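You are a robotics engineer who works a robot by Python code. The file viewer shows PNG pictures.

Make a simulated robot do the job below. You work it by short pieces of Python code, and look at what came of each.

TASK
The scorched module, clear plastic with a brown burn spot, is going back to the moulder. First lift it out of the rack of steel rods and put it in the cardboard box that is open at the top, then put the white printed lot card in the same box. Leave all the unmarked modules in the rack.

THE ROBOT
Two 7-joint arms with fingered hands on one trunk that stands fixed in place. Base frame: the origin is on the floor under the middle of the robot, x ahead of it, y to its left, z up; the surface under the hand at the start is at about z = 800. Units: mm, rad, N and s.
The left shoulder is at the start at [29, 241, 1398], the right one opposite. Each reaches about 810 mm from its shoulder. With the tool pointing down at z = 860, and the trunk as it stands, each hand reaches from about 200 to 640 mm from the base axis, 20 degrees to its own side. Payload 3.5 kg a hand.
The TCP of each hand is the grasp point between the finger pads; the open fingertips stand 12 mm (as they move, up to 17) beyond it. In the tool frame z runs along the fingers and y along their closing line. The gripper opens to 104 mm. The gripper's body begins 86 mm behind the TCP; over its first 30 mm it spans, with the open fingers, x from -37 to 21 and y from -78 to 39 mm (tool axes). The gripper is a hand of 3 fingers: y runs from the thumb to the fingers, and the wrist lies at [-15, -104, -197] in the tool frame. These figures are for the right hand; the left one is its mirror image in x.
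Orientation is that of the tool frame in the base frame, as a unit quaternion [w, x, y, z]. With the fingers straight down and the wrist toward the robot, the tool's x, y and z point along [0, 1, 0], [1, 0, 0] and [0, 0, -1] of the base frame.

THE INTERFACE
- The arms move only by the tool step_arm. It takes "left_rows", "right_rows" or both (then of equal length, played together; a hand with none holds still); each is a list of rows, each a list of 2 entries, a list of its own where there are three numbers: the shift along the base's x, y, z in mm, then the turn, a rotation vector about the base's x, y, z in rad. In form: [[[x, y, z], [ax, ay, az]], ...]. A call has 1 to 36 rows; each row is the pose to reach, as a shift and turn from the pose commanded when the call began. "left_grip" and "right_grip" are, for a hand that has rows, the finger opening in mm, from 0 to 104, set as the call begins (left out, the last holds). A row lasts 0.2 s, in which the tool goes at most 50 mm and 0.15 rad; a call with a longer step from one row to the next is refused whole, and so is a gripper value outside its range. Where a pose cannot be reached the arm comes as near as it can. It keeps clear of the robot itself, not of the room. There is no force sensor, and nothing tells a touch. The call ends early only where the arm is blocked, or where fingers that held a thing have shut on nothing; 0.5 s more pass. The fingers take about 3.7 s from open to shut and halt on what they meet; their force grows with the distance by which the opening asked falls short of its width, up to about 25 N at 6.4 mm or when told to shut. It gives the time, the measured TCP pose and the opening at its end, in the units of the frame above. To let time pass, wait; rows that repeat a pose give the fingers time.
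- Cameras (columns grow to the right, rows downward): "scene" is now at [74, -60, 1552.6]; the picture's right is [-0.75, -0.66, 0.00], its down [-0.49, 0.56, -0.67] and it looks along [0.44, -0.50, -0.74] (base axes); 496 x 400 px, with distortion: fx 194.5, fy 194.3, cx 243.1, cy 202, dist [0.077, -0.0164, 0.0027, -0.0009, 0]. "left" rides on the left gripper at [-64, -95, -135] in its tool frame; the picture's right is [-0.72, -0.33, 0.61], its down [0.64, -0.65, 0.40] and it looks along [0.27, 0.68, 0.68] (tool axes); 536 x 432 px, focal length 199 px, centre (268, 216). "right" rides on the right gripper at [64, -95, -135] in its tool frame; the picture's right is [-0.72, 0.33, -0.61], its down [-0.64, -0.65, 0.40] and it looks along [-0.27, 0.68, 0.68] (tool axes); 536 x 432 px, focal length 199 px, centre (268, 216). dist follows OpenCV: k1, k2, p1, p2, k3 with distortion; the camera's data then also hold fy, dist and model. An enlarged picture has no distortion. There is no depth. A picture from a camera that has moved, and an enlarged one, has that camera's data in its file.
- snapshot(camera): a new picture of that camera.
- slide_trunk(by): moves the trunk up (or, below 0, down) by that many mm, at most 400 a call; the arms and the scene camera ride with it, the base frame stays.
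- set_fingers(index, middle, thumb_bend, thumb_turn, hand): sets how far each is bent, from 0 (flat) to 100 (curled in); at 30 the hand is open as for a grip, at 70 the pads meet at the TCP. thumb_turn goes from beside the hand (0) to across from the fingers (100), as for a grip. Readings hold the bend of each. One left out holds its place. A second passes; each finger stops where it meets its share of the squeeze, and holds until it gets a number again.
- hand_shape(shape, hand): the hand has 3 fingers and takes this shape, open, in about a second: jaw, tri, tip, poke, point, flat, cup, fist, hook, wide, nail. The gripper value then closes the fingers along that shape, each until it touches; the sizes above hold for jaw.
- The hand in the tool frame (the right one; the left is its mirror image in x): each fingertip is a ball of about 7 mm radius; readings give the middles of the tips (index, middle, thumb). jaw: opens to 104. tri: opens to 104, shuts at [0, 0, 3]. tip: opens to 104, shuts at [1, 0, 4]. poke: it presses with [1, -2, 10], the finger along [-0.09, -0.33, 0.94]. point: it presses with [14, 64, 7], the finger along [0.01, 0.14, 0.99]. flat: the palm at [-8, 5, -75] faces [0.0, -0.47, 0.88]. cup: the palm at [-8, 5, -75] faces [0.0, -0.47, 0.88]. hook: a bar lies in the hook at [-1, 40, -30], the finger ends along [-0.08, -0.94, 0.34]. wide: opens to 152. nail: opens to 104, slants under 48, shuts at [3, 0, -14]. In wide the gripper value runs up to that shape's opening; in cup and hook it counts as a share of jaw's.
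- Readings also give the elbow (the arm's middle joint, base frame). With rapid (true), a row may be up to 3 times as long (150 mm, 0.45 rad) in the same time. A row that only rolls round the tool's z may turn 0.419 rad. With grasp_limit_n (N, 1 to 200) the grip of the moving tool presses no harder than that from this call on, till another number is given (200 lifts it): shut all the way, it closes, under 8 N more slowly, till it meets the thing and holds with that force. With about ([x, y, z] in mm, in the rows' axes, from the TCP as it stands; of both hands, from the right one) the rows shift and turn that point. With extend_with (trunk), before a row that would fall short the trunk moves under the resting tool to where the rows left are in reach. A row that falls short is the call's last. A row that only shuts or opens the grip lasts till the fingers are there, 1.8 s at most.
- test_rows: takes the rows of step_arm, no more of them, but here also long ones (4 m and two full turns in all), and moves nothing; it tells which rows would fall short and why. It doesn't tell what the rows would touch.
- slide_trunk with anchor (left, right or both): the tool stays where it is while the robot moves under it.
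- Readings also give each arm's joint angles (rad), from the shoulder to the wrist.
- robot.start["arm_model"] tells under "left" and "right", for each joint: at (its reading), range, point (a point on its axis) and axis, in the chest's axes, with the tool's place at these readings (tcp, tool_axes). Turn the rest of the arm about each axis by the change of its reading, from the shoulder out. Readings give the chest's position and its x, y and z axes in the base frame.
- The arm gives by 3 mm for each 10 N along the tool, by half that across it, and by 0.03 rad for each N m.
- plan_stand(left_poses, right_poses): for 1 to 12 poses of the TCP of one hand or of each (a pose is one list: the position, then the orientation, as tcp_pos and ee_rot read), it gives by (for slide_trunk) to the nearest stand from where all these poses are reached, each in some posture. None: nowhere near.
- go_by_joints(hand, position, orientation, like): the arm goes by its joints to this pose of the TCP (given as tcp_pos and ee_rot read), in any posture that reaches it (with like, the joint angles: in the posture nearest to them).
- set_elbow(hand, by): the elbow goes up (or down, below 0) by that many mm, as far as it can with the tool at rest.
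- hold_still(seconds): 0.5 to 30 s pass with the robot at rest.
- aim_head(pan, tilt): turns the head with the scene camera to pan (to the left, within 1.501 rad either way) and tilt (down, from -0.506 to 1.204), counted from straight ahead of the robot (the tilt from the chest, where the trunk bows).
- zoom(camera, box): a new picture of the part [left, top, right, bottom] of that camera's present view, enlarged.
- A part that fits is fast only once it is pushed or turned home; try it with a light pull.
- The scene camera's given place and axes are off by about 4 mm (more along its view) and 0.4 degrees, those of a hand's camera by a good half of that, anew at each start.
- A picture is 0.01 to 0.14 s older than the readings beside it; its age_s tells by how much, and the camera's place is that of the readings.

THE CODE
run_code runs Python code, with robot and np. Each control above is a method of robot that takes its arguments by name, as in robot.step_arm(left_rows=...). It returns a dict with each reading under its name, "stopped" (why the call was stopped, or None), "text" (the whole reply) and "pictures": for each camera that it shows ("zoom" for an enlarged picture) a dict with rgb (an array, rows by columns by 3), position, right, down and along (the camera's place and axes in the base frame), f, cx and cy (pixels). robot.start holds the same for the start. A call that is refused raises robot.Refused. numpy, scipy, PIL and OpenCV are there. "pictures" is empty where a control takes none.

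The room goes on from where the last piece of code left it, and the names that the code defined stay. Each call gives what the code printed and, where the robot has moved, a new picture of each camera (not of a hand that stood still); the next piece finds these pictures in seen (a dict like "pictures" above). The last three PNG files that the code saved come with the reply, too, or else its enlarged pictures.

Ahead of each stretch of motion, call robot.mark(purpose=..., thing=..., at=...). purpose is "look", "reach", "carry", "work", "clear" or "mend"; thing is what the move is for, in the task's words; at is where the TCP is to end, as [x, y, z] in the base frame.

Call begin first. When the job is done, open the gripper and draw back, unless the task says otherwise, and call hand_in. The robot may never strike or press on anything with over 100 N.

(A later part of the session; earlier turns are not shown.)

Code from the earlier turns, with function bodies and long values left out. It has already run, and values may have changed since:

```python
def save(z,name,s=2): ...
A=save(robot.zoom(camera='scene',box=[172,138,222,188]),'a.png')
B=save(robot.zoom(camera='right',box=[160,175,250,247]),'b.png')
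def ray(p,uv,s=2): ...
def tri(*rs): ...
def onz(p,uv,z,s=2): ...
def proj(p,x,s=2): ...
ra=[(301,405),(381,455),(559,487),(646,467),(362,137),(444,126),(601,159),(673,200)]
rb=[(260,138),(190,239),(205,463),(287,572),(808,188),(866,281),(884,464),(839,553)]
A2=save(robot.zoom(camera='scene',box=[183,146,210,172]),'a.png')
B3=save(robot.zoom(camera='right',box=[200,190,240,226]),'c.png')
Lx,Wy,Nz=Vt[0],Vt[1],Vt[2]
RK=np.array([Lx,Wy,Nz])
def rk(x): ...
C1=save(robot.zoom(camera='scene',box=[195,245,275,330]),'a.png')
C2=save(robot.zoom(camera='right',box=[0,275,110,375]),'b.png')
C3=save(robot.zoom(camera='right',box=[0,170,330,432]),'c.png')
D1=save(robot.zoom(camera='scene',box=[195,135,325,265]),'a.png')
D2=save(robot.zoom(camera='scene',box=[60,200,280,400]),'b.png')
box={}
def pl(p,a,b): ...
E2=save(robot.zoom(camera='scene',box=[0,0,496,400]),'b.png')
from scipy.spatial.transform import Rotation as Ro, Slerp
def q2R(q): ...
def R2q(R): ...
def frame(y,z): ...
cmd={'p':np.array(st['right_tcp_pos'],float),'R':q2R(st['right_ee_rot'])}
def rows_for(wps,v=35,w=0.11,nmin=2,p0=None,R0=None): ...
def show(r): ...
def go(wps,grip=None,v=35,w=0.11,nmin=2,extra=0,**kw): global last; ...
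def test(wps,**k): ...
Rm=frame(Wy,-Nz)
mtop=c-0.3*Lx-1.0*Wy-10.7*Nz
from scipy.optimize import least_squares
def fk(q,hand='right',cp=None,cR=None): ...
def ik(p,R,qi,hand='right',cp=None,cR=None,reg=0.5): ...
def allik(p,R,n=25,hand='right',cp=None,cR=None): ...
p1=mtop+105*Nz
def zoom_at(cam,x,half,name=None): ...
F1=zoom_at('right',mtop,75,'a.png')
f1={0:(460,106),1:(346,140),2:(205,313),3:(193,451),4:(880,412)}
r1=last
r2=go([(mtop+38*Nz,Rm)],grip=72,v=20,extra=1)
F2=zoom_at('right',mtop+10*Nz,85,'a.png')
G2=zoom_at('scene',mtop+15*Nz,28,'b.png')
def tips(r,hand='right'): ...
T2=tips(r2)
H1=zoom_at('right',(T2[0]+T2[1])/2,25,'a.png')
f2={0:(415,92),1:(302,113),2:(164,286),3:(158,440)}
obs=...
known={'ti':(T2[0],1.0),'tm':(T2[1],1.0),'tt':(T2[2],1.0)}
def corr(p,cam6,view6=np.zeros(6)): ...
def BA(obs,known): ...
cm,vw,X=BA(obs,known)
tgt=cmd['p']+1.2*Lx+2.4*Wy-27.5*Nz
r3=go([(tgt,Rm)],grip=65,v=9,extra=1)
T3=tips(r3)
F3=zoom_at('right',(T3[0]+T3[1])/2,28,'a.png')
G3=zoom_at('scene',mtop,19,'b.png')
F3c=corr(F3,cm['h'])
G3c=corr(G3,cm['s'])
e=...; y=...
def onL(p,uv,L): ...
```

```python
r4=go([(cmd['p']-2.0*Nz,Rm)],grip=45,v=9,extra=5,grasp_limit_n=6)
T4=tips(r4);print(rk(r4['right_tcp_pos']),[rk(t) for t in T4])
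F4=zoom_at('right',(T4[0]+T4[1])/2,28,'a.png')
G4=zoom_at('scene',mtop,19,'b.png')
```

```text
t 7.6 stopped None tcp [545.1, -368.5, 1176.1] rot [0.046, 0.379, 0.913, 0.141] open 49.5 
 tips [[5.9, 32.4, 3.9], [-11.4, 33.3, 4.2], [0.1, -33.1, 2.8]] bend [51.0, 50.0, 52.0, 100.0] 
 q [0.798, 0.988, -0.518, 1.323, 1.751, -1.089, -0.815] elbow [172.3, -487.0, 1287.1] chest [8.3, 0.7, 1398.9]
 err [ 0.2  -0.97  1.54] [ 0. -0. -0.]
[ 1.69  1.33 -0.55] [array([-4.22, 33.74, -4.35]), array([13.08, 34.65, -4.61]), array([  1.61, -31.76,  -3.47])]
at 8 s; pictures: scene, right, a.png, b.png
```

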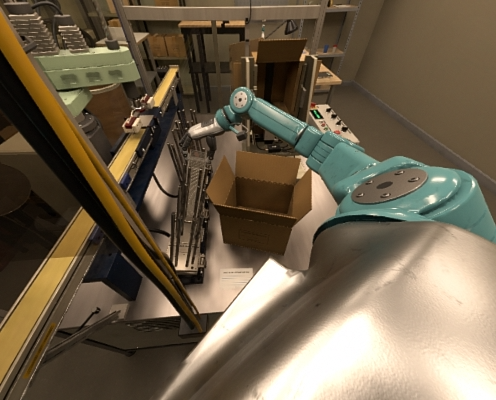

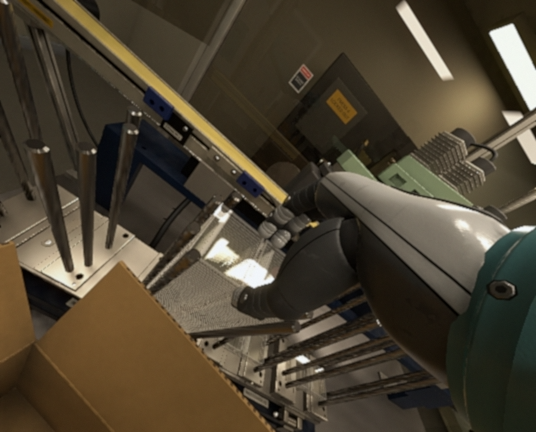

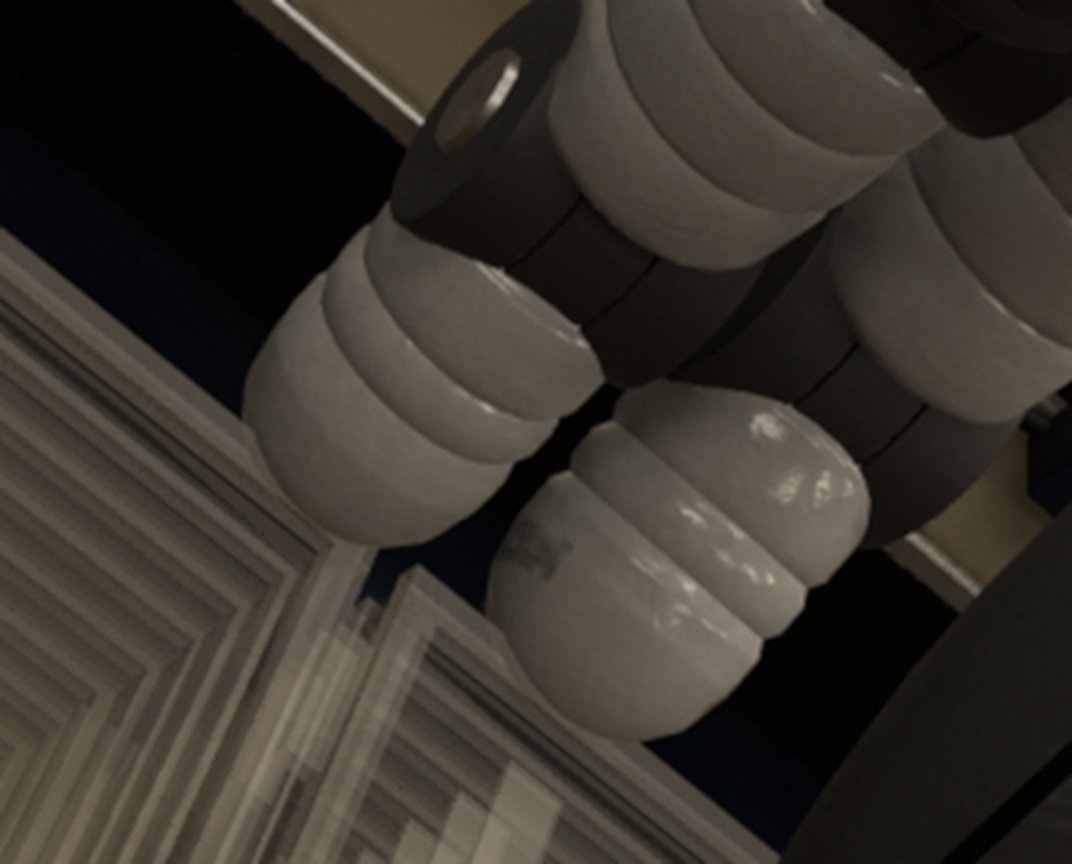

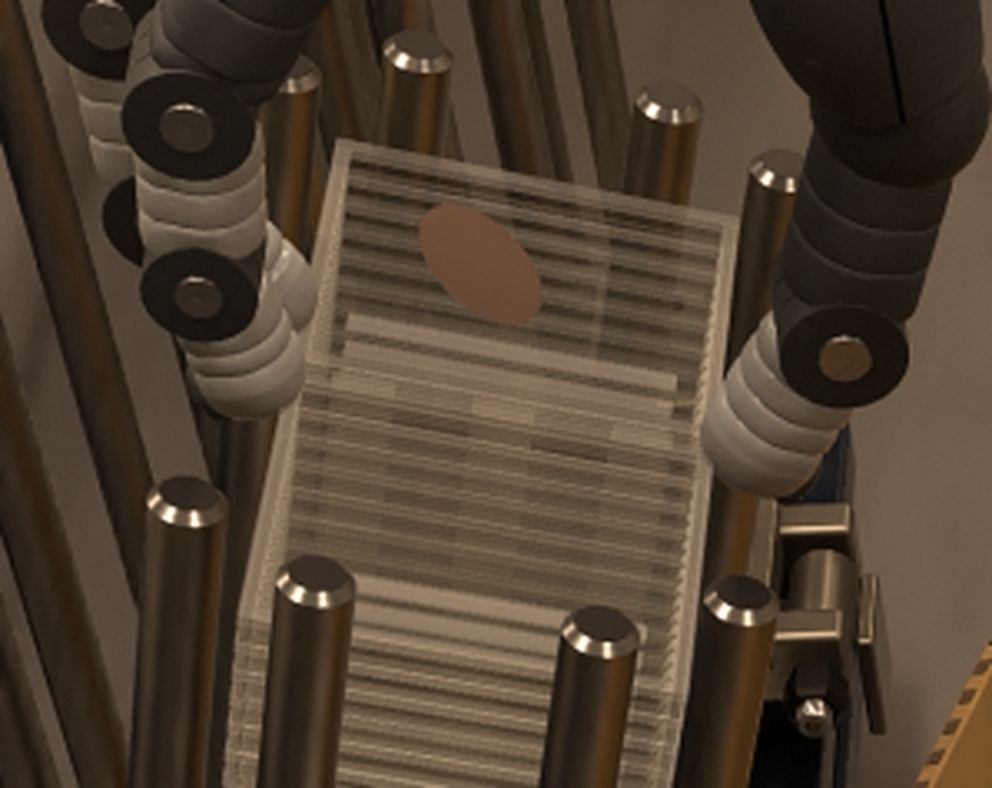

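```python
F4c=corr(F4,cm['h']);G4c=corr(G4,cm['s'])
for n,a,b in [('index',(381,410),(251,366)),('hingeL',(398,551),(291,362))]:
    y,e=tri(ray(F4c,a),ray(G4c,b));print(n,rk(y),e)
print('scene: thumb',onL(G4c,(759,441),1.5),'hingeR',onL(G4c,(714,438),2.3))
print(rk(F3['position']),rk(F4['position']))
F4b=zoom_at('right',mtop-15*Lx,100,'c.png')
G4b=zoom_at('scene',mtop-50*Lx-25*Nz,22,'b.png')
print(r4['text'])
```

```text
index [-3.4  33.37 -6.02] [0.4, 0.4]
hingeL [ 1.66 28.72 -7.85] [0.2, 0.2]
scene: thumb [  1.5  -31.63  -5.59] hingeR [  2.3  -25.87  -7.08]
[-62.98 -92.75 134.02] [-63.45 -93.79 133.27]
t: 7.6
left_tcp_pos: [557.9, 240.2, 1377.3]
left_ee_rot: [0.0, 0.707, 0.707, 0.0]
left_opening: 103.7
left_shape: jaw
left_bend: [30.0, 30.0, 30.0, 97.0]
left_fingertips: [[-5.9, 56.9, 3.0], [11.3, 59.3, 4.3], [-0.5, -59.1, 2.2]]
left_joint angles: [1.468, 0.567, -0.721, 1.52, 0.897, -1.833, 0.579]
left_elbow: [293.3, 385.5, 1388.4]
right_tcp_pos: [545.1, -368.5, 1176.1]
right_ee_rot: [0.046, 0.379, 0.913, 0.141]
right_opening: 49.5
right_shape: jaw
right_bend: [51.0, 50.0, 52.0, 100.0]
right_fingertips: [[5.9, 32.4, 3.9], [-11.4, 33.3, 4.2], [0.1, -33.1, 2.8]]
right_joint angles: [0.798, 0.988, -0.518, 1.323, 1.751, -1.089, -0.815]
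right_elbow: [172.3, -487.0, 1287.1]
right joints allow a turn about the tool's z of: [3.491, -0.873]
trunk travel left (down, up): [-493.0, 261.0]
chest position: [8.3, 0.7, 1398.9]
chest axes: [[0.9997, 0.0, -0.0247], [0.0, 1.0, -0.0003], [0.0247, 0.0003, 0.9997]]
head pan, tilt: [-0.852, 0.836]
at 8 s; pictures: c.png, b.png
```

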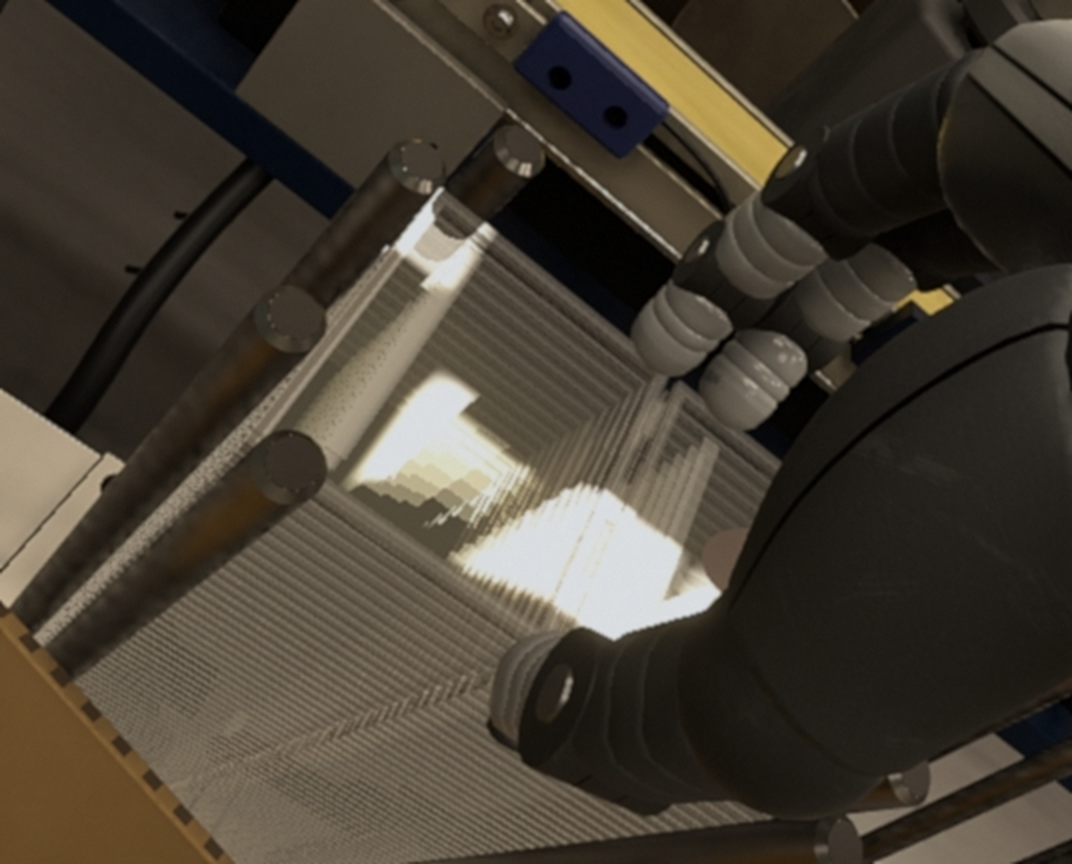

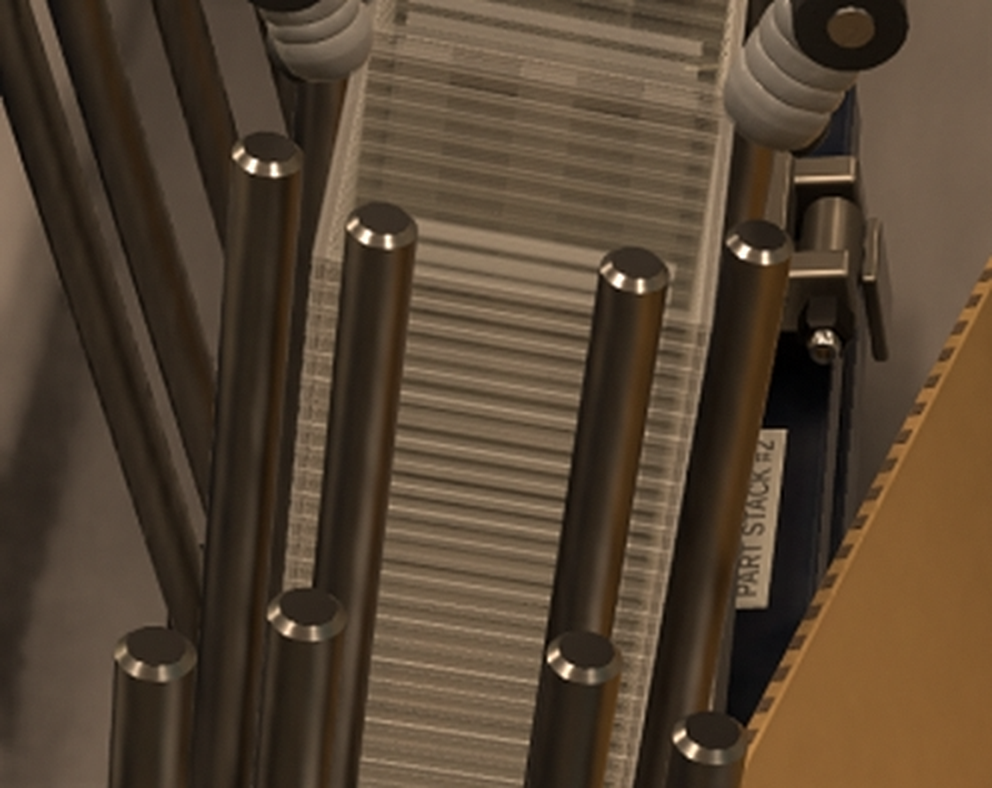

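```python
robot.mark(purpose='carry',thing='scorched module',at=[385,-490,820])
r5=go([(cmd['p']+11*Nz,Rm)],v=4)
T5=tips(r5);print(rk(r5['right_tcp_pos']),[rk(t) for t in T5])
F5=zoom_at('right',(T5[0]+T5[1])/2,28,'a.png')
G5=zoom_at('scene',mtop,19,'b.png')
F5b=zoom_at('right',mtop-15*Lx,100,'c.png')
```

```text
t 9.1 stopped None tcp [543.7, -369.2, 1186.2] rot [0.046, 0.378, 0.914, 0.14] open 47.1 
 tips [[6.0, 30.7, 4.7], [-10.5, 30.8, 3.8], [-0.2, -30.8, 2.2]] bend [51.0, 51.0, 51.0, 100.0] 
 q [0.813, 0.998, -0.513, 1.333, 1.751, -1.108, -0.798] elbow [169.9, -487.6, 1291.6] chest [9.1, 0.9, 1399.3]
 err [0.86 0.77 1.11] [-0. -0.  0.]
[0.94 2.82 9.53] [array([-5.15, 33.51,  4.86]), array([11.35, 33.66,  5.81]), array([  1.24, -27.97,   7.29])]
at 9 s; pictures: scene, right, a.png, b.png, c.png
```

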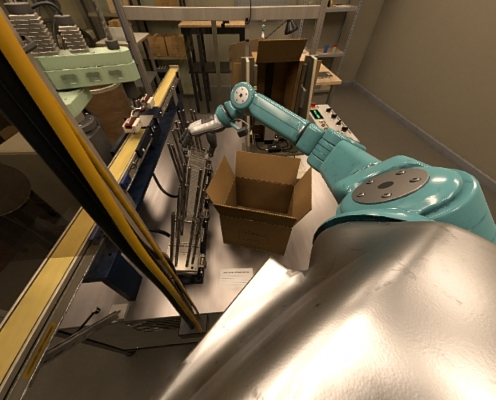

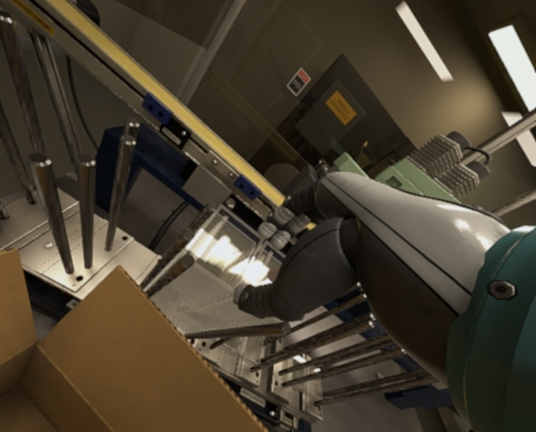

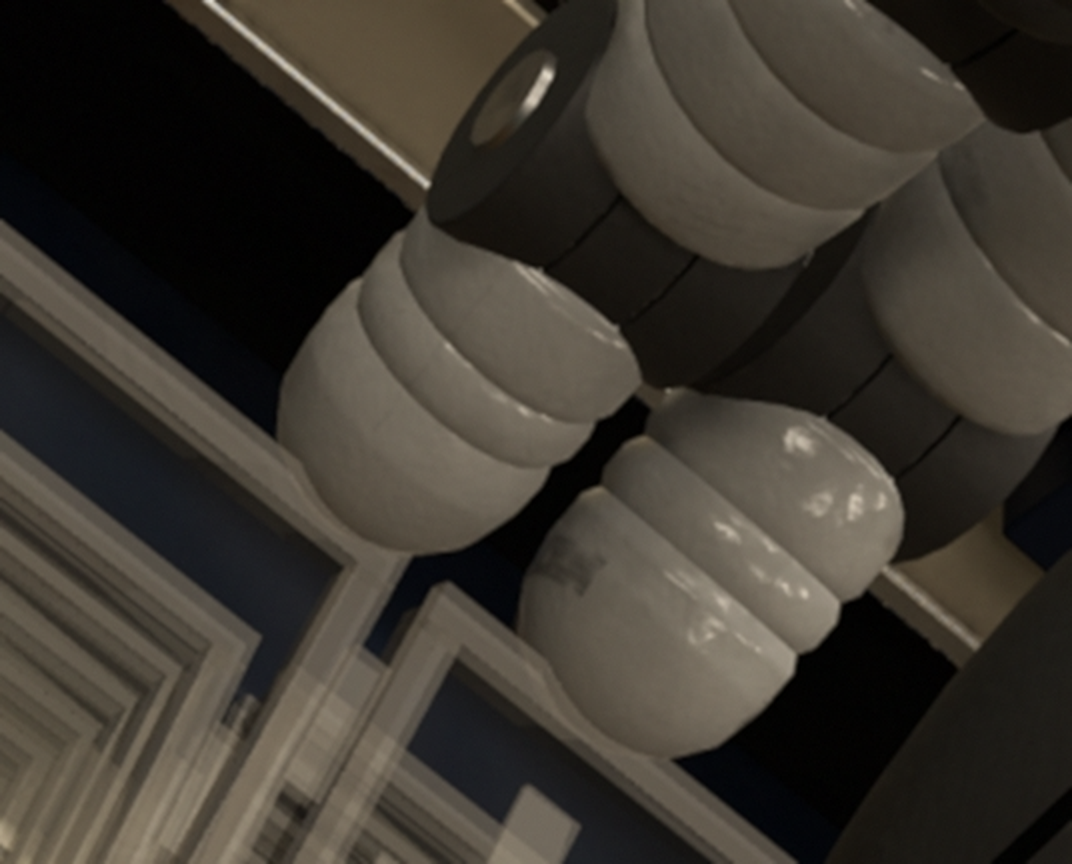

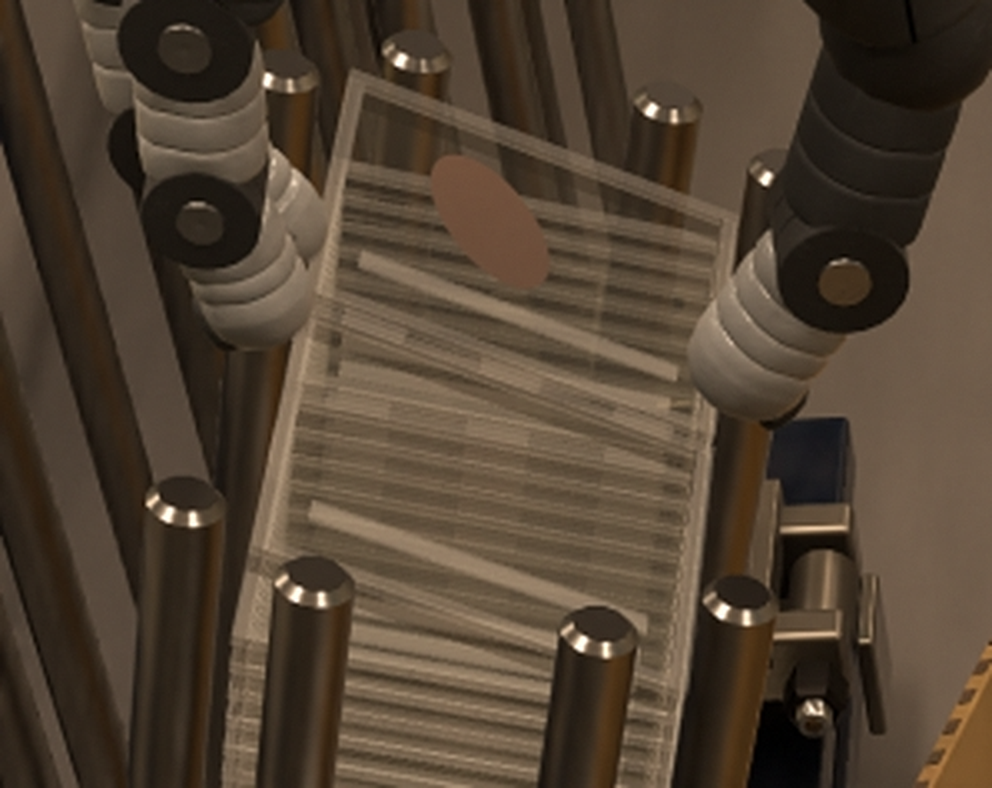

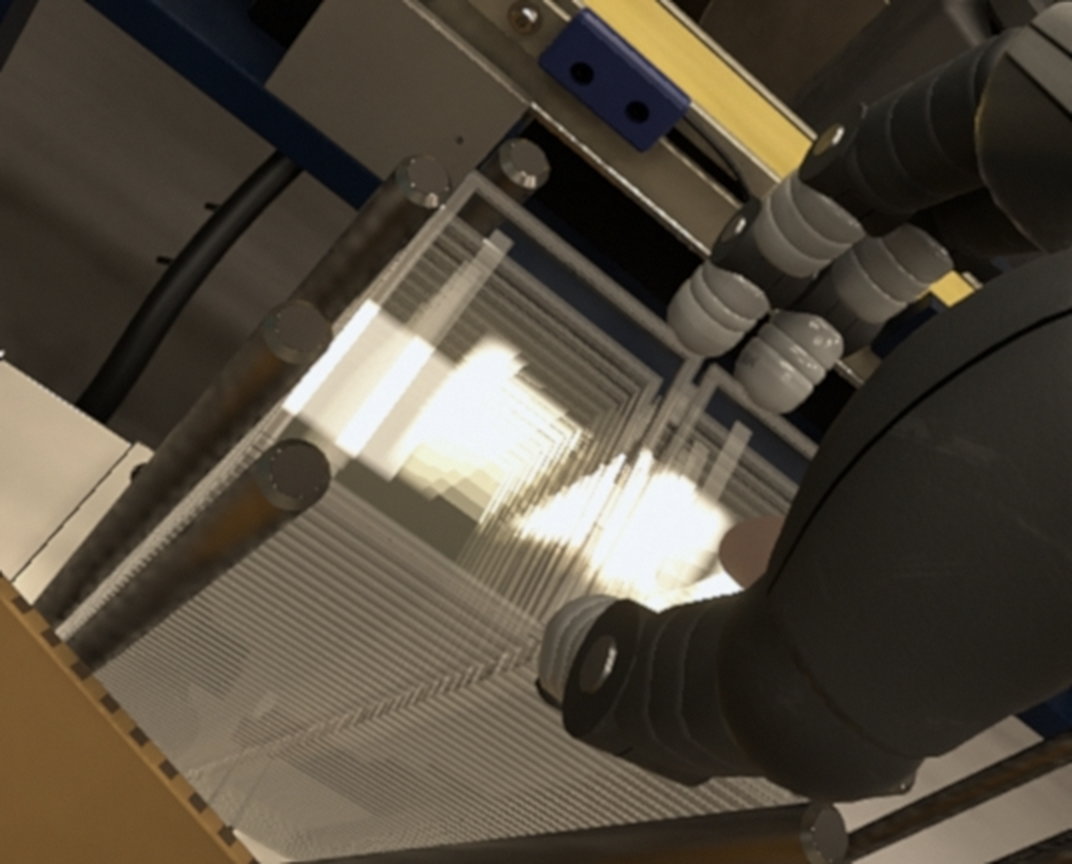

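```python
g2=cmd['p']-13.5*Nz+0.6*Lx*0+0.6*Wy
Rm2=Ro.from_rotvec(0.015*Lx)*Rm
print(rk(g2),RK@(Rm2.apply([0,-33,3])-Rm.apply([0,-33,3])))
robot.mark(purpose='mend',thing='scorched module',at=g2.tolist())
go([(cmd['p']-8*Nz,Rm)],v=8)
r6=go([(g2,Rm2)],grip=61,v=3,extra=1)
T6=tips(r6);print(rk(r6['right_tcp_pos']),[rk(t) for t in T6])
F6=zoom_at('right',(T6[0]+T6[1])/2,28,'a.png')
G6=zoom_at('scene',mtop,19,'b.png')
```

```text
[ 0.9  2.  -4.7] [-0.    0.05 -0.49]
t 10.2 stopped None tcp [544.8, -366.8, 1179.9] rot [0.046, 0.379, 0.913, 0.142] open 45.6 
 tips [[6.1, 30.5, 4.8], [-11.4, 29.7, 3.8], [-0.2, -30.8, 2.2]] bend [52.0, 52.0, 51.0, 100.0] 
 q [0.803, 0.99, -0.515, 1.33, 1.747, -1.094, -0.805] elbow [170.1, -484.0, 1287.9] chest [9.2, 1.0, 1399.4]
 err [0.46 1.39 2.47] [ 0. -0. -0.]
t 11.3 stopped None tcp [544.6, -368.4, 1172.2] rot [0.047, 0.379, 0.913, 0.144] open 60.0 
 tips [[6.6, 36.6, 4.6], [-11.8, 38.1, 3.6], [0.2, -39.0, 3.0]] bend [47.0, 46.0, 48.0, 99.0] 
 q [0.785, 0.984, -0.51, 1.325, 1.752, -1.082, -0.822] elbow [171.0, -485.2, 1289.8] chest [9.2, 0.2, 1399.9]
 err [-1.18 -1.83 -0.14] [-0.01  0.    0.  ]
[ 1.36 -0.07 -4.21] [array([-5.25, 36.57, -8.47]), array([13.15, 38.06, -7.42]), array([  1.19, -39.04,  -7.59])]
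at 11 s; pictures: scene, right, a.png, b.png
```

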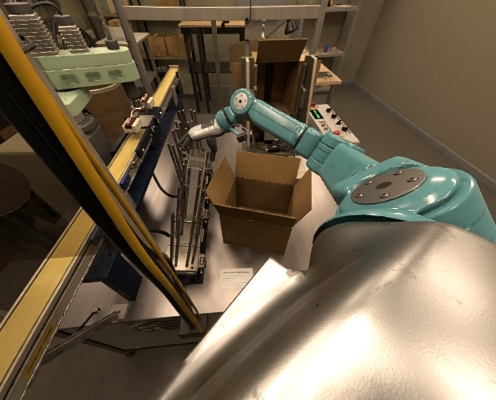

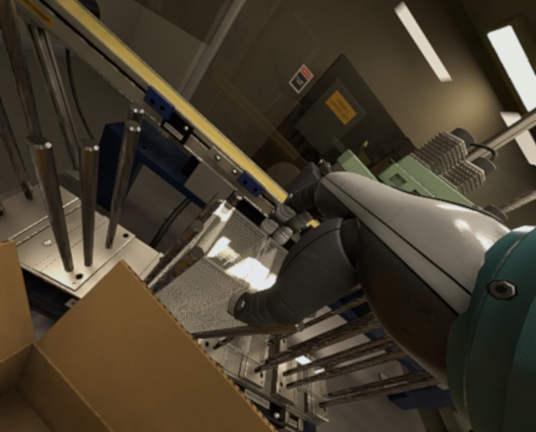

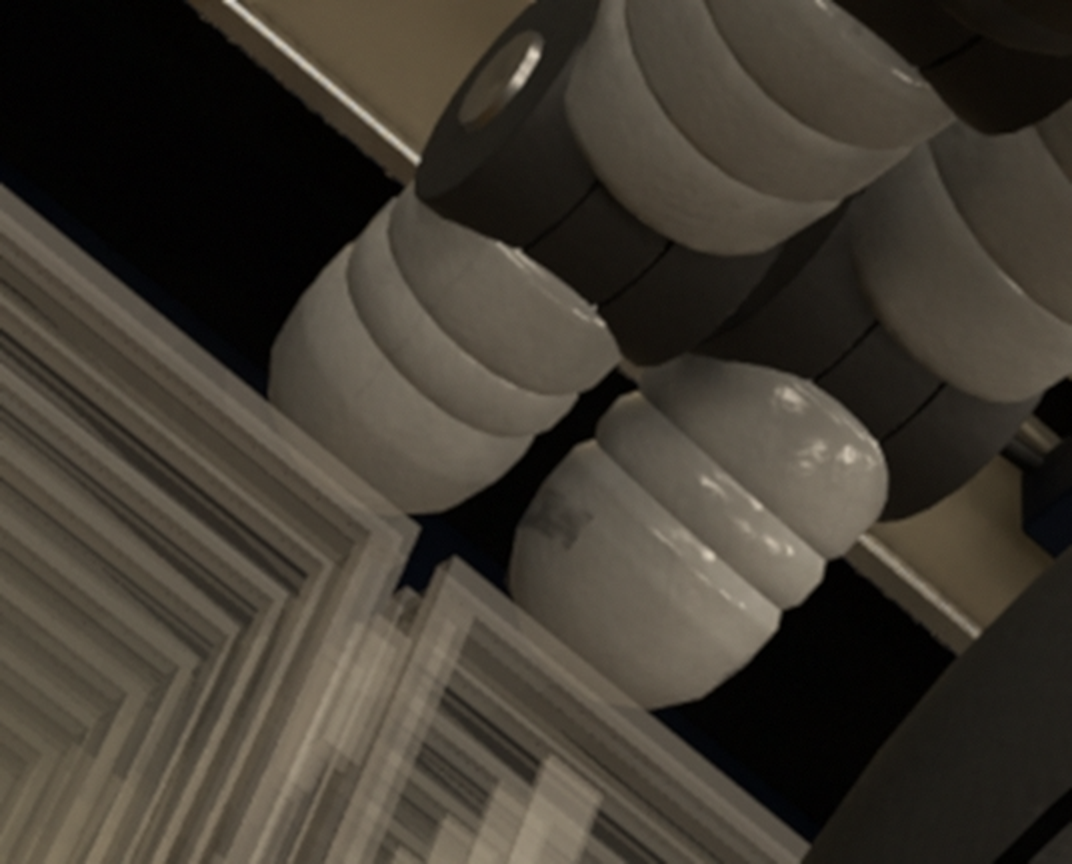

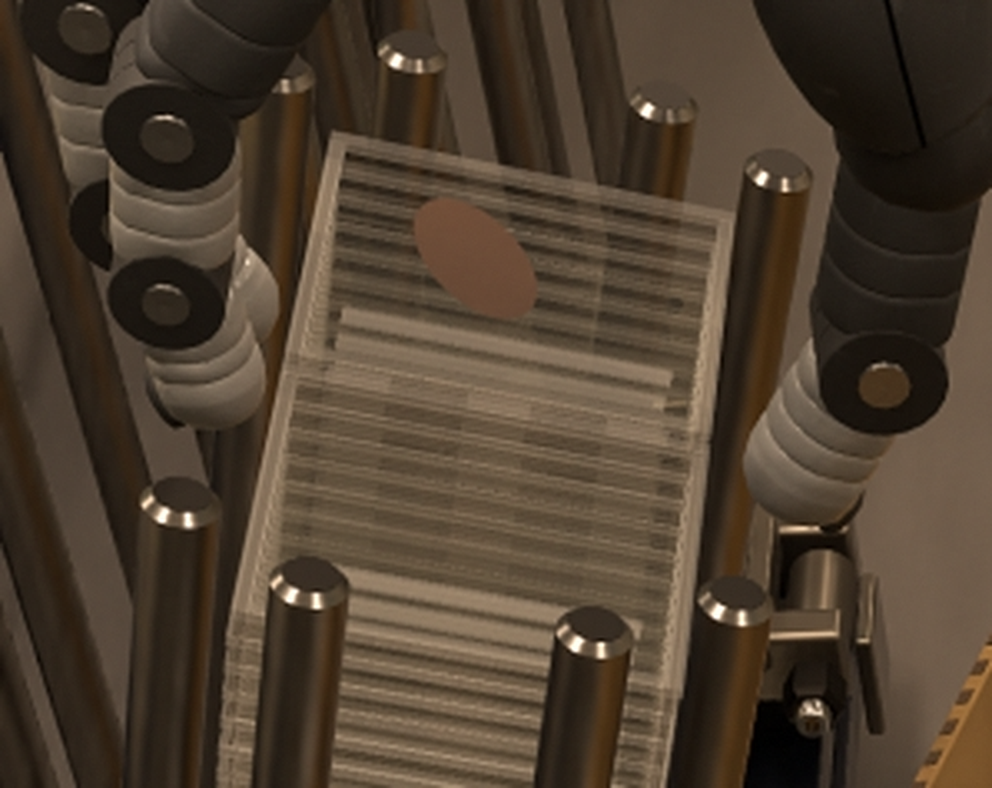

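```python
F6c=corr(F6,cm['h']);G6c=corr(G6,cm['s'])
for n,a,b in [('index',(404,378),(210,376)),('hingeL',(436,540),(286,355))]:
    y,e=tri(ray(F6c,a),ray(G6c,b));print(n,rk(y),e)
print('scene: thumb',onL(G6c,(803,468),2.4),'hingeR',onL(G6c,(709,436),1.6))
print('farR',onL(G6c,(734,213),55.2),onL(G3c,(739,208),55.2),'farL',onL(G6c,(331,131),55.4),onL(G3c,(337,129),55.4))
print('rod',onL(G6c,(777,169),50.6),onL(G3c,(782,170),50.6))
F6b=zoom_at('right',mtop-27*Wy-20*Lx,45,'c.png')
```

```text
index [-4.76 37.69 -7.83] [0.3, 0.3]
hingeL [-0.33 28.86 -5.57] [0.1, 0.1]
scene: thumb [  2.4  -38.37  -8.94] hingeR [  1.6  -25.55  -6.36]
farR [ 55.2  -25.44  -5.76] [ 55.2  -25.83  -4.76] farL [55.4  29.48 -6.49] [55.4  28.87 -5.95]
rod [ 50.6  -29.88   5.38] [ 50.6  -30.42   5.43]
at 11 s; pictures: c.png
```

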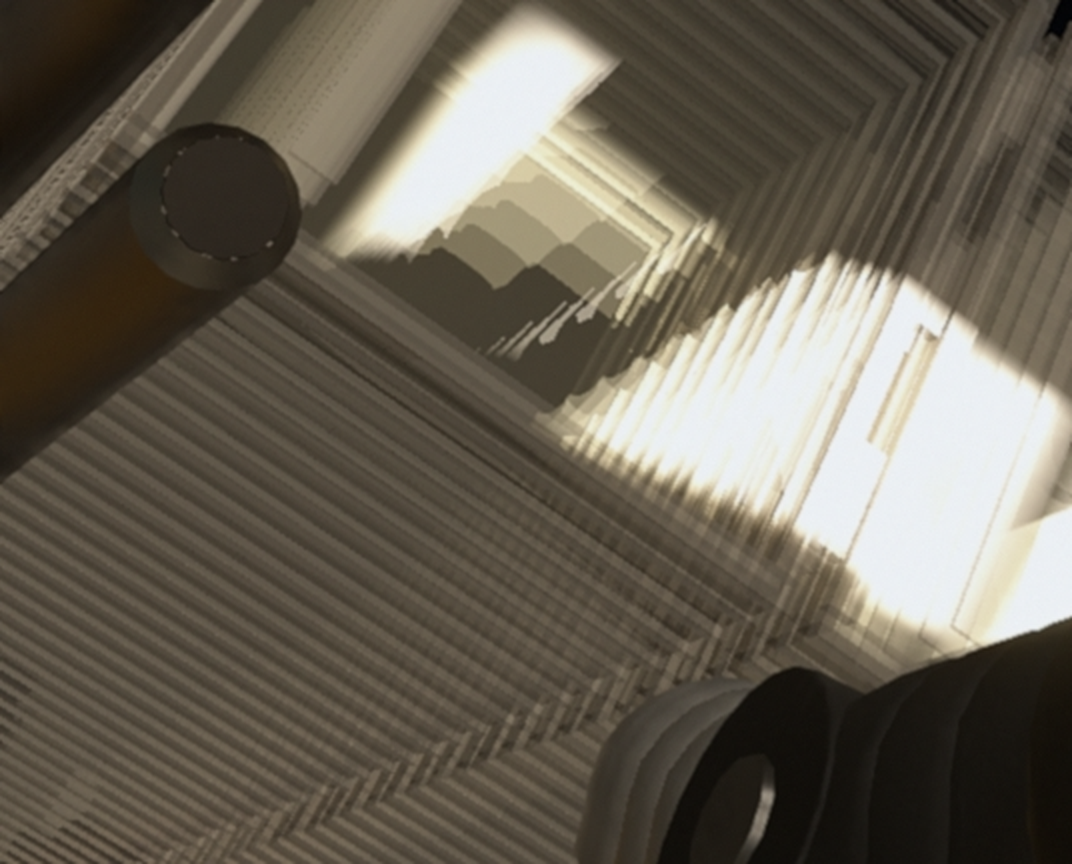

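```python
r7=go([(cmd['p']+1.9*Wy,Rm2)],grip=45,v=3,extra=4,grasp_limit_n=5)
T7=tips(r7);print(rk(r7['right_tcp_pos']),[rk(t) for t in T7])
F7=zoom_at('right',(T7[0]+T7[1])/2,28,'a.png')
G7=zoom_at('scene',mtop,19,'b.png')
```

```text
t 13.3 stopped None tcp [545.6, -365.5, 1172.5] rot [0.047, 0.379, 0.913, 0.144] open 50.8 
 tips [[6.3, 33.3, 4.0], [-11.4, 33.0, 3.6], [-0.8, -32.4, 3.4]] bend [50.0, 50.0, 50.0, 100.0] 
 q [0.791, 0.979, -0.511, 1.321, 1.747, -1.084, -0.82] elbow [170.1, -484.3, 1285.0] chest [9.1, 0.2, 1399.9]
 err [-1.47 -0.21 -0.39] [-0.01  0.    0.  ]
[ 0.02  2.64 -4.76] [array([-6.29, 35.98, -8.44]), array([11.41, 35.68, -8.01]), array([  0.84, -29.72,  -8.47])]
at 13 s; pictures: scene, right, a.png, b.png
```

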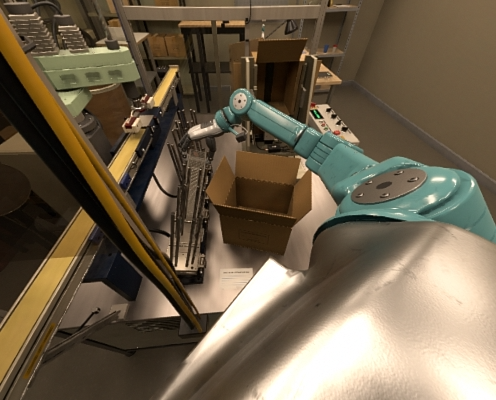

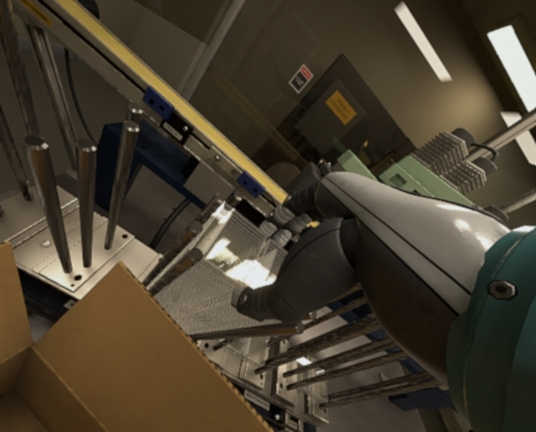

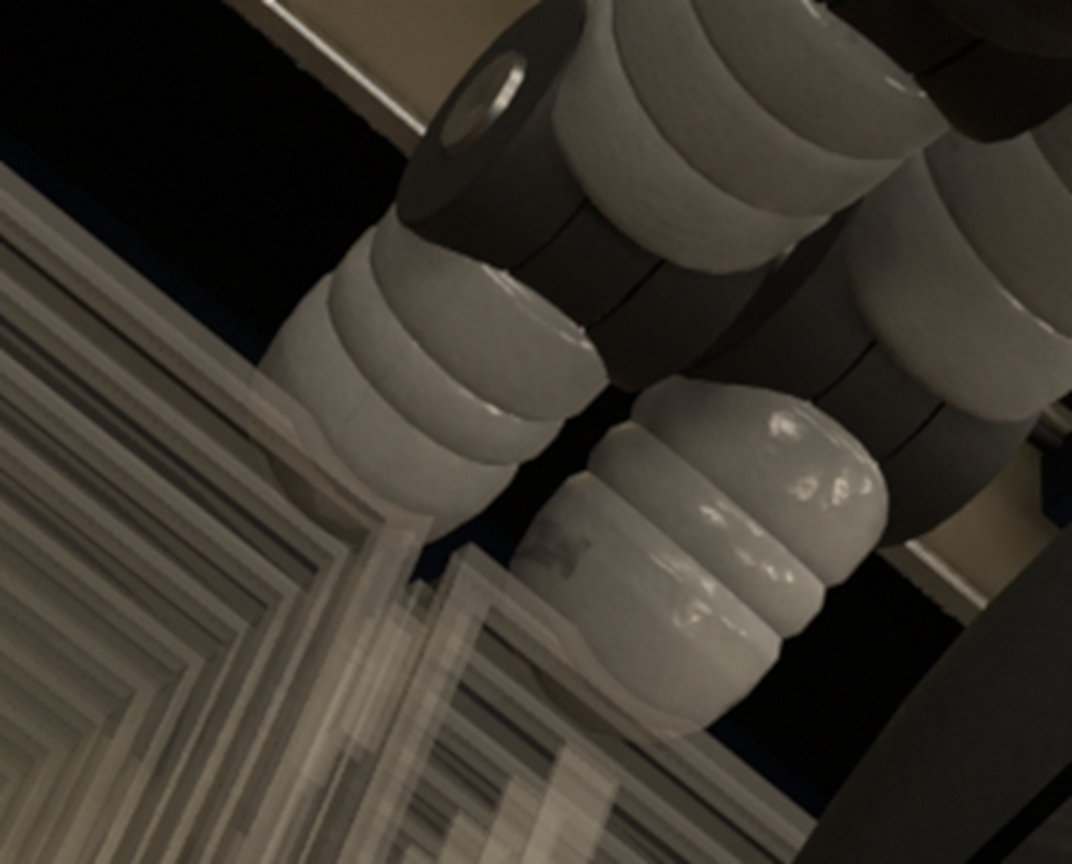

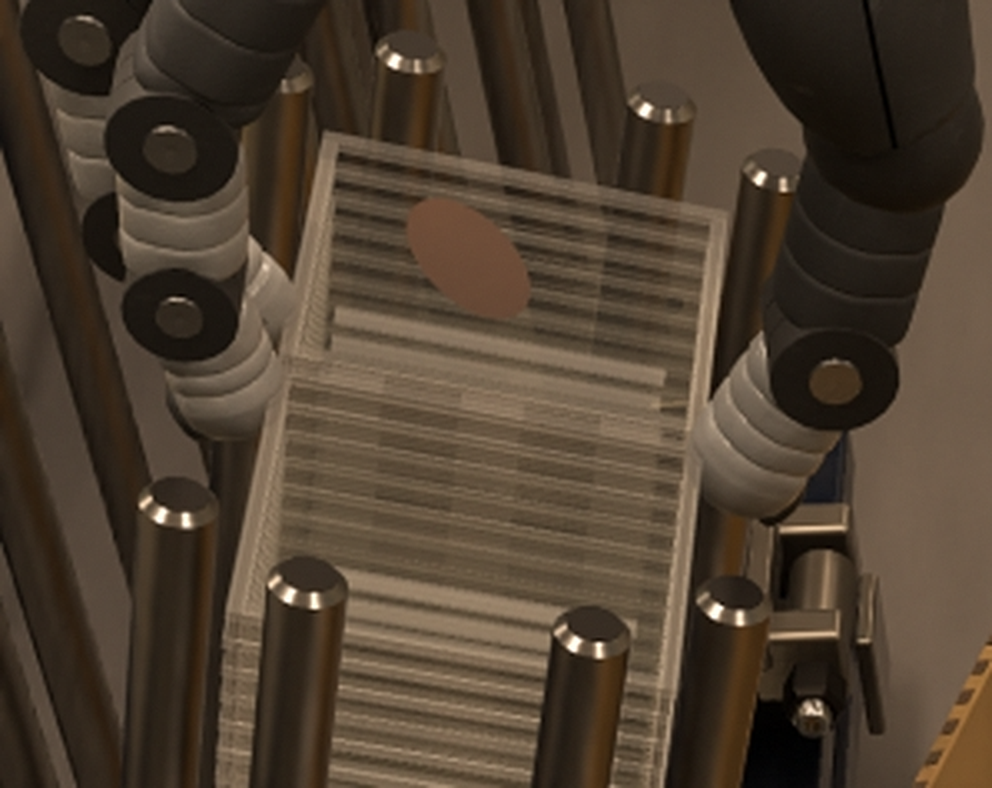

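```python
robot.mark(purpose='carry',thing='scorched module',at=[385,-490,820])
r8=go([(cmd['p']+9*Nz,Rm2)],v=4)
T8=tips(r8);print(rk(r8['right_tcp_pos']),[rk(t) for t in T8])
F8=zoom_at('right',(T8[0]+T8[1])/2-5*Nz,32,'a.png')
G8=zoom_at('scene',mtop,19,'b.png')
F8b=zoom_at('right',mtop-15*Lx,100,'c.png')
```

```text
t 14.5 stopped None tcp [546.0, -365.6, 1181.6] rot [0.047, 0.379, 0.913, 0.144] open 50.8 
 tips [[6.3, 33.3, 4.0], [-11.1, 34.5, 3.5], [-0.8, -32.4, 3.4]] bend [50.0, 50.0, 50.0, 100.0] 
 q [0.803, 0.988, -0.51, 1.332, 1.747, -1.096, -0.805] elbow [169.7, -484.2, 1288.4] chest [9.3, 0.2, 1399.9]
 err [0.61 1.69 0.09] [-0.01  0.    0.  ]
[0.14 5.48 3.9 ] [array([-6.17, 38.82,  0.21]), array([11.23, 40.02,  0.76]), array([  0.96, -26.88,   0.19])]
at 15 s; pictures: scene, right, a.png, b.png, c.png
```

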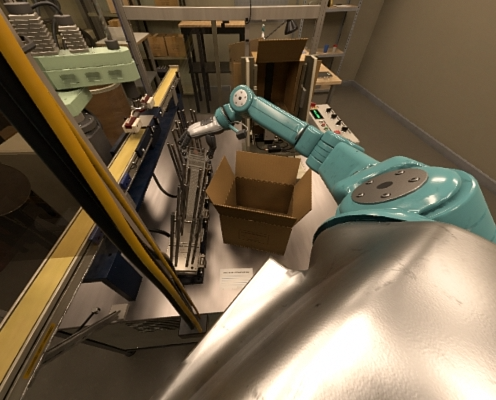

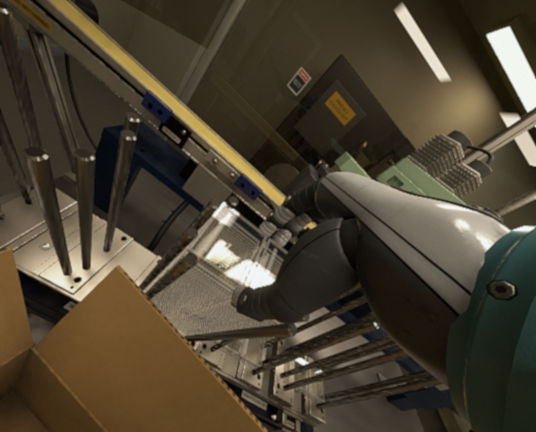

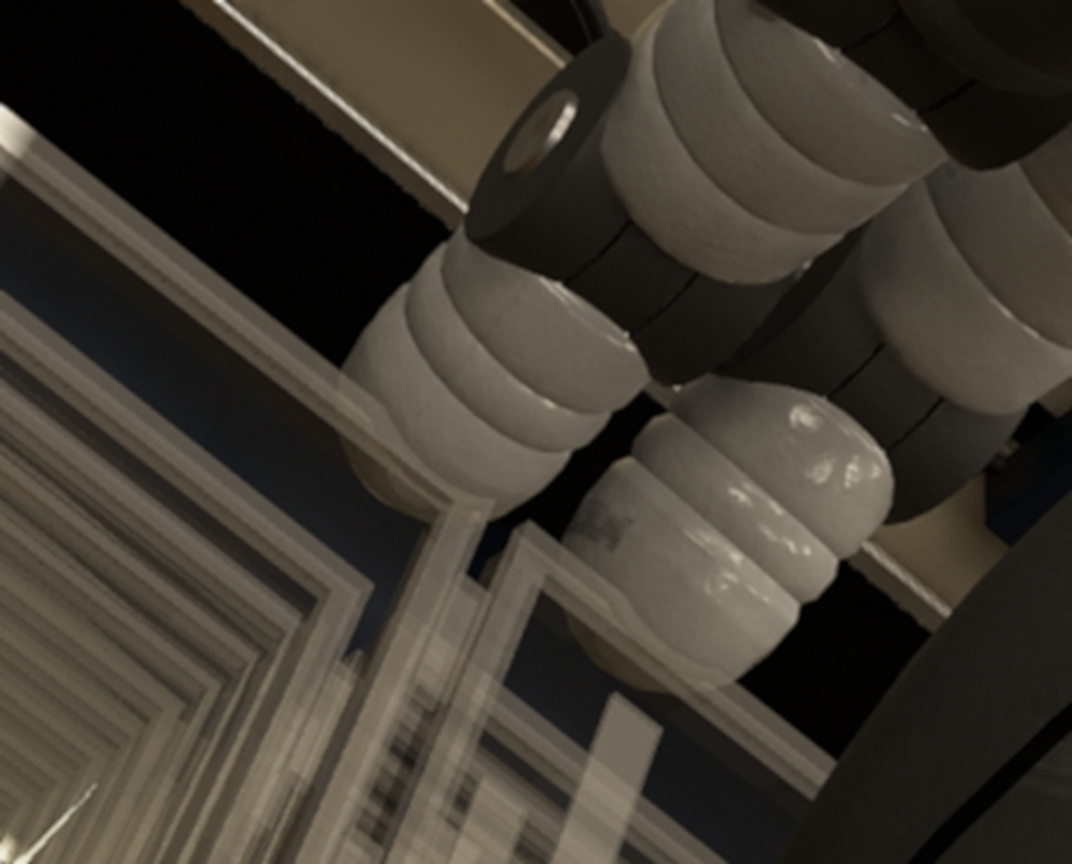

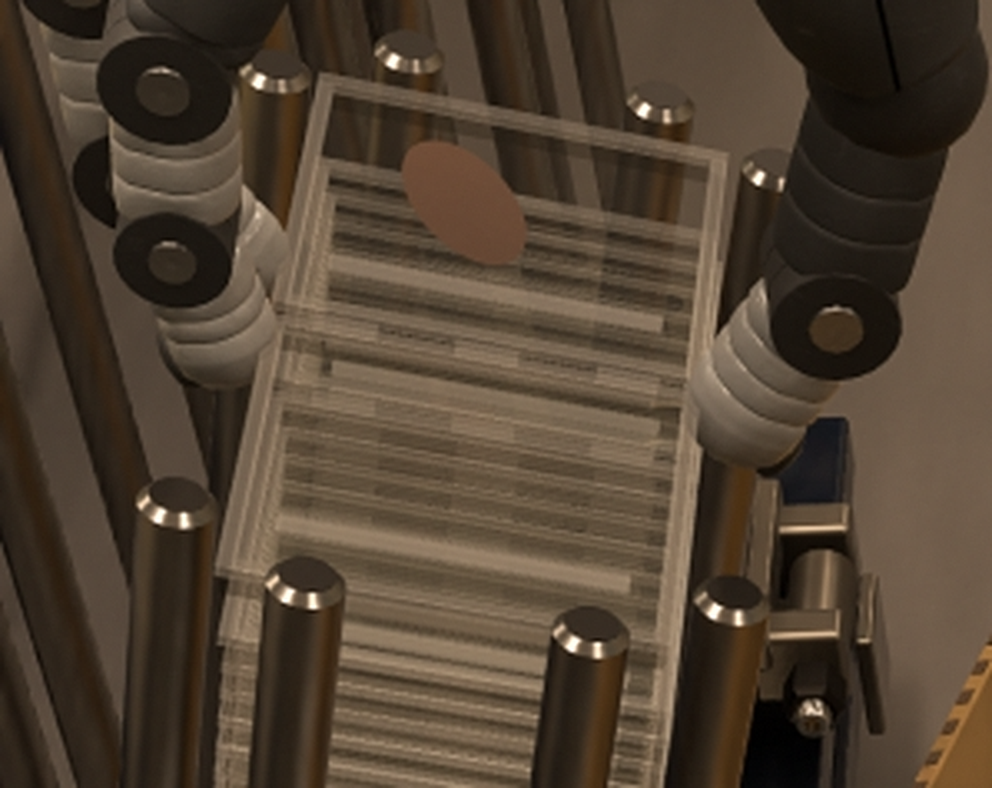

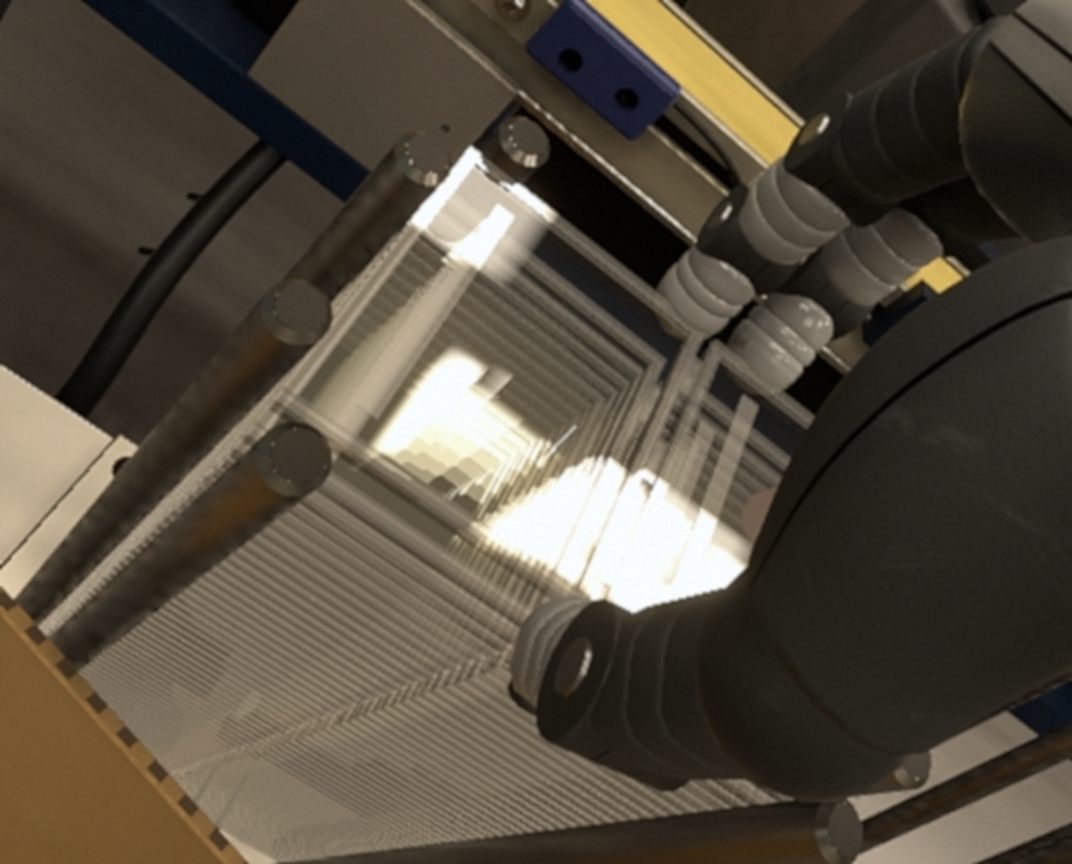

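```python
D1c=corr(D1,cm['s']);C3c=corr(C3,cm['h'],vw['h0']);D2c=corr(D2,cm['s']);C1c=corr(C1,cm['s']);E2c=corr(E2,cm['s'])
for n,a,b in [('rim farL',(346,250),(735,351)),('rim farR',(709,304),(719,745)),('rim nearL',(251,484),(444,322)),('rim nearR',(692,564),(301,858)),
  ('flapL far',(281,122),(800,269)),('flapL near',(169,338),(492,213)),('flapN L',(209,416),(380,264)),('flapF L',(355,95),(849,329)),('flapF R',(742,142),(864,763)),
  ('floor farL',(355,428),(652,389)),('floor farR',(663,478),(622,700))]:
    x,e=tri(ray(D1c,a),ray(C3c,b));print(n,x,e);box[n]=x
box['flapN R']=onz(D1c,(722,506),box['flapN L'][2]);box['flapR far']=onz(D1c,(807,191),1104);box['flapR near']=onz(D1c,(809,450),1104)
print(box['flapN R'],box['flapR far'],box['flapR near'])
print('edge',onz(C1c,(160,637),801),onz(C1c,(390,620),801))
print('right edge',onz(E2c,(660,305),801),onz(E2c,(708,388),801))
def follow(q,poses,cp=None,cR=None):
    out=[]
    for p,R in poses:
        q,e=ik(p,R,q,cp=cp,cR=cR);out.append((q,e))
    return out
def path(p0,R0,wps,**k): return [(p0+np.array(a),Ro.from_rotvec(b)*R0) for a,b in rows_for(wps,p0=p0,R0=R0,**k)]
print(follow(np.array(r1['right_joint angles']),path(p1,Rm,[(cmd['p'],Rm2)],v=10))[-1],r8['right_joint angles'])
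LP=save(robot.snapshot(camera='left')['pictures']['left'],'a.png')
S1=save(robot.zoom(camera='scene',box=[0,150,200,400]),'b.png')
```

```text
rim farL [ 535.06 -529.48 1003.51] [0.6, 0.6]
rim farR [ 310.17 -652.82 1000.84] [0.0, 0.0]
rim nearL [ 437.39 -340.63  993.2 ] [0.4, 0.4]
rim nearR [ 206.23 -463.31  994.3 ] [0.6, 0.6]
flapL far [ 572.2  -510.98 1103.99] [1.1, 1.1]
flapL near [ 468.28 -323.56 1108.62] [0.3, 0.3]
flapN L [ 414.89 -302.36 1102.54] [0.3, 0.3]
flapF L [ 561.44 -572.73 1098.59] [0.0, 0.0]
flapF R [ 330.33 -690.25 1103.88] [0.4, 0.4]
floor farL [ 538.55 -533.67  806.1 ] [1.1, 1.1]
floor farR [ 311.7  -655.22  809.69] [0.5, 0.5]
[ 187.03 -423.56 1102.54] [ 274.07 -670.26 1104.  ] [ 172.37 -481.23 1104.  ]
edge [305.6  -95.66 801.  ] [ 247.4  -153.85  801.  ]
right edge [  385.36 -1258.59   801.  ] [ 127.38 -987.94  801.  ]
(array([ 0.81,  1.  , -0.53,  1.33,  1.77, -1.09, -0.81]), np.float64(1.667520774040256e-05)) [0.803, 0.988, -0.51, 1.332, 1.747, -1.096, -0.805]
at 15 s; pictures: a.png, b.png
```

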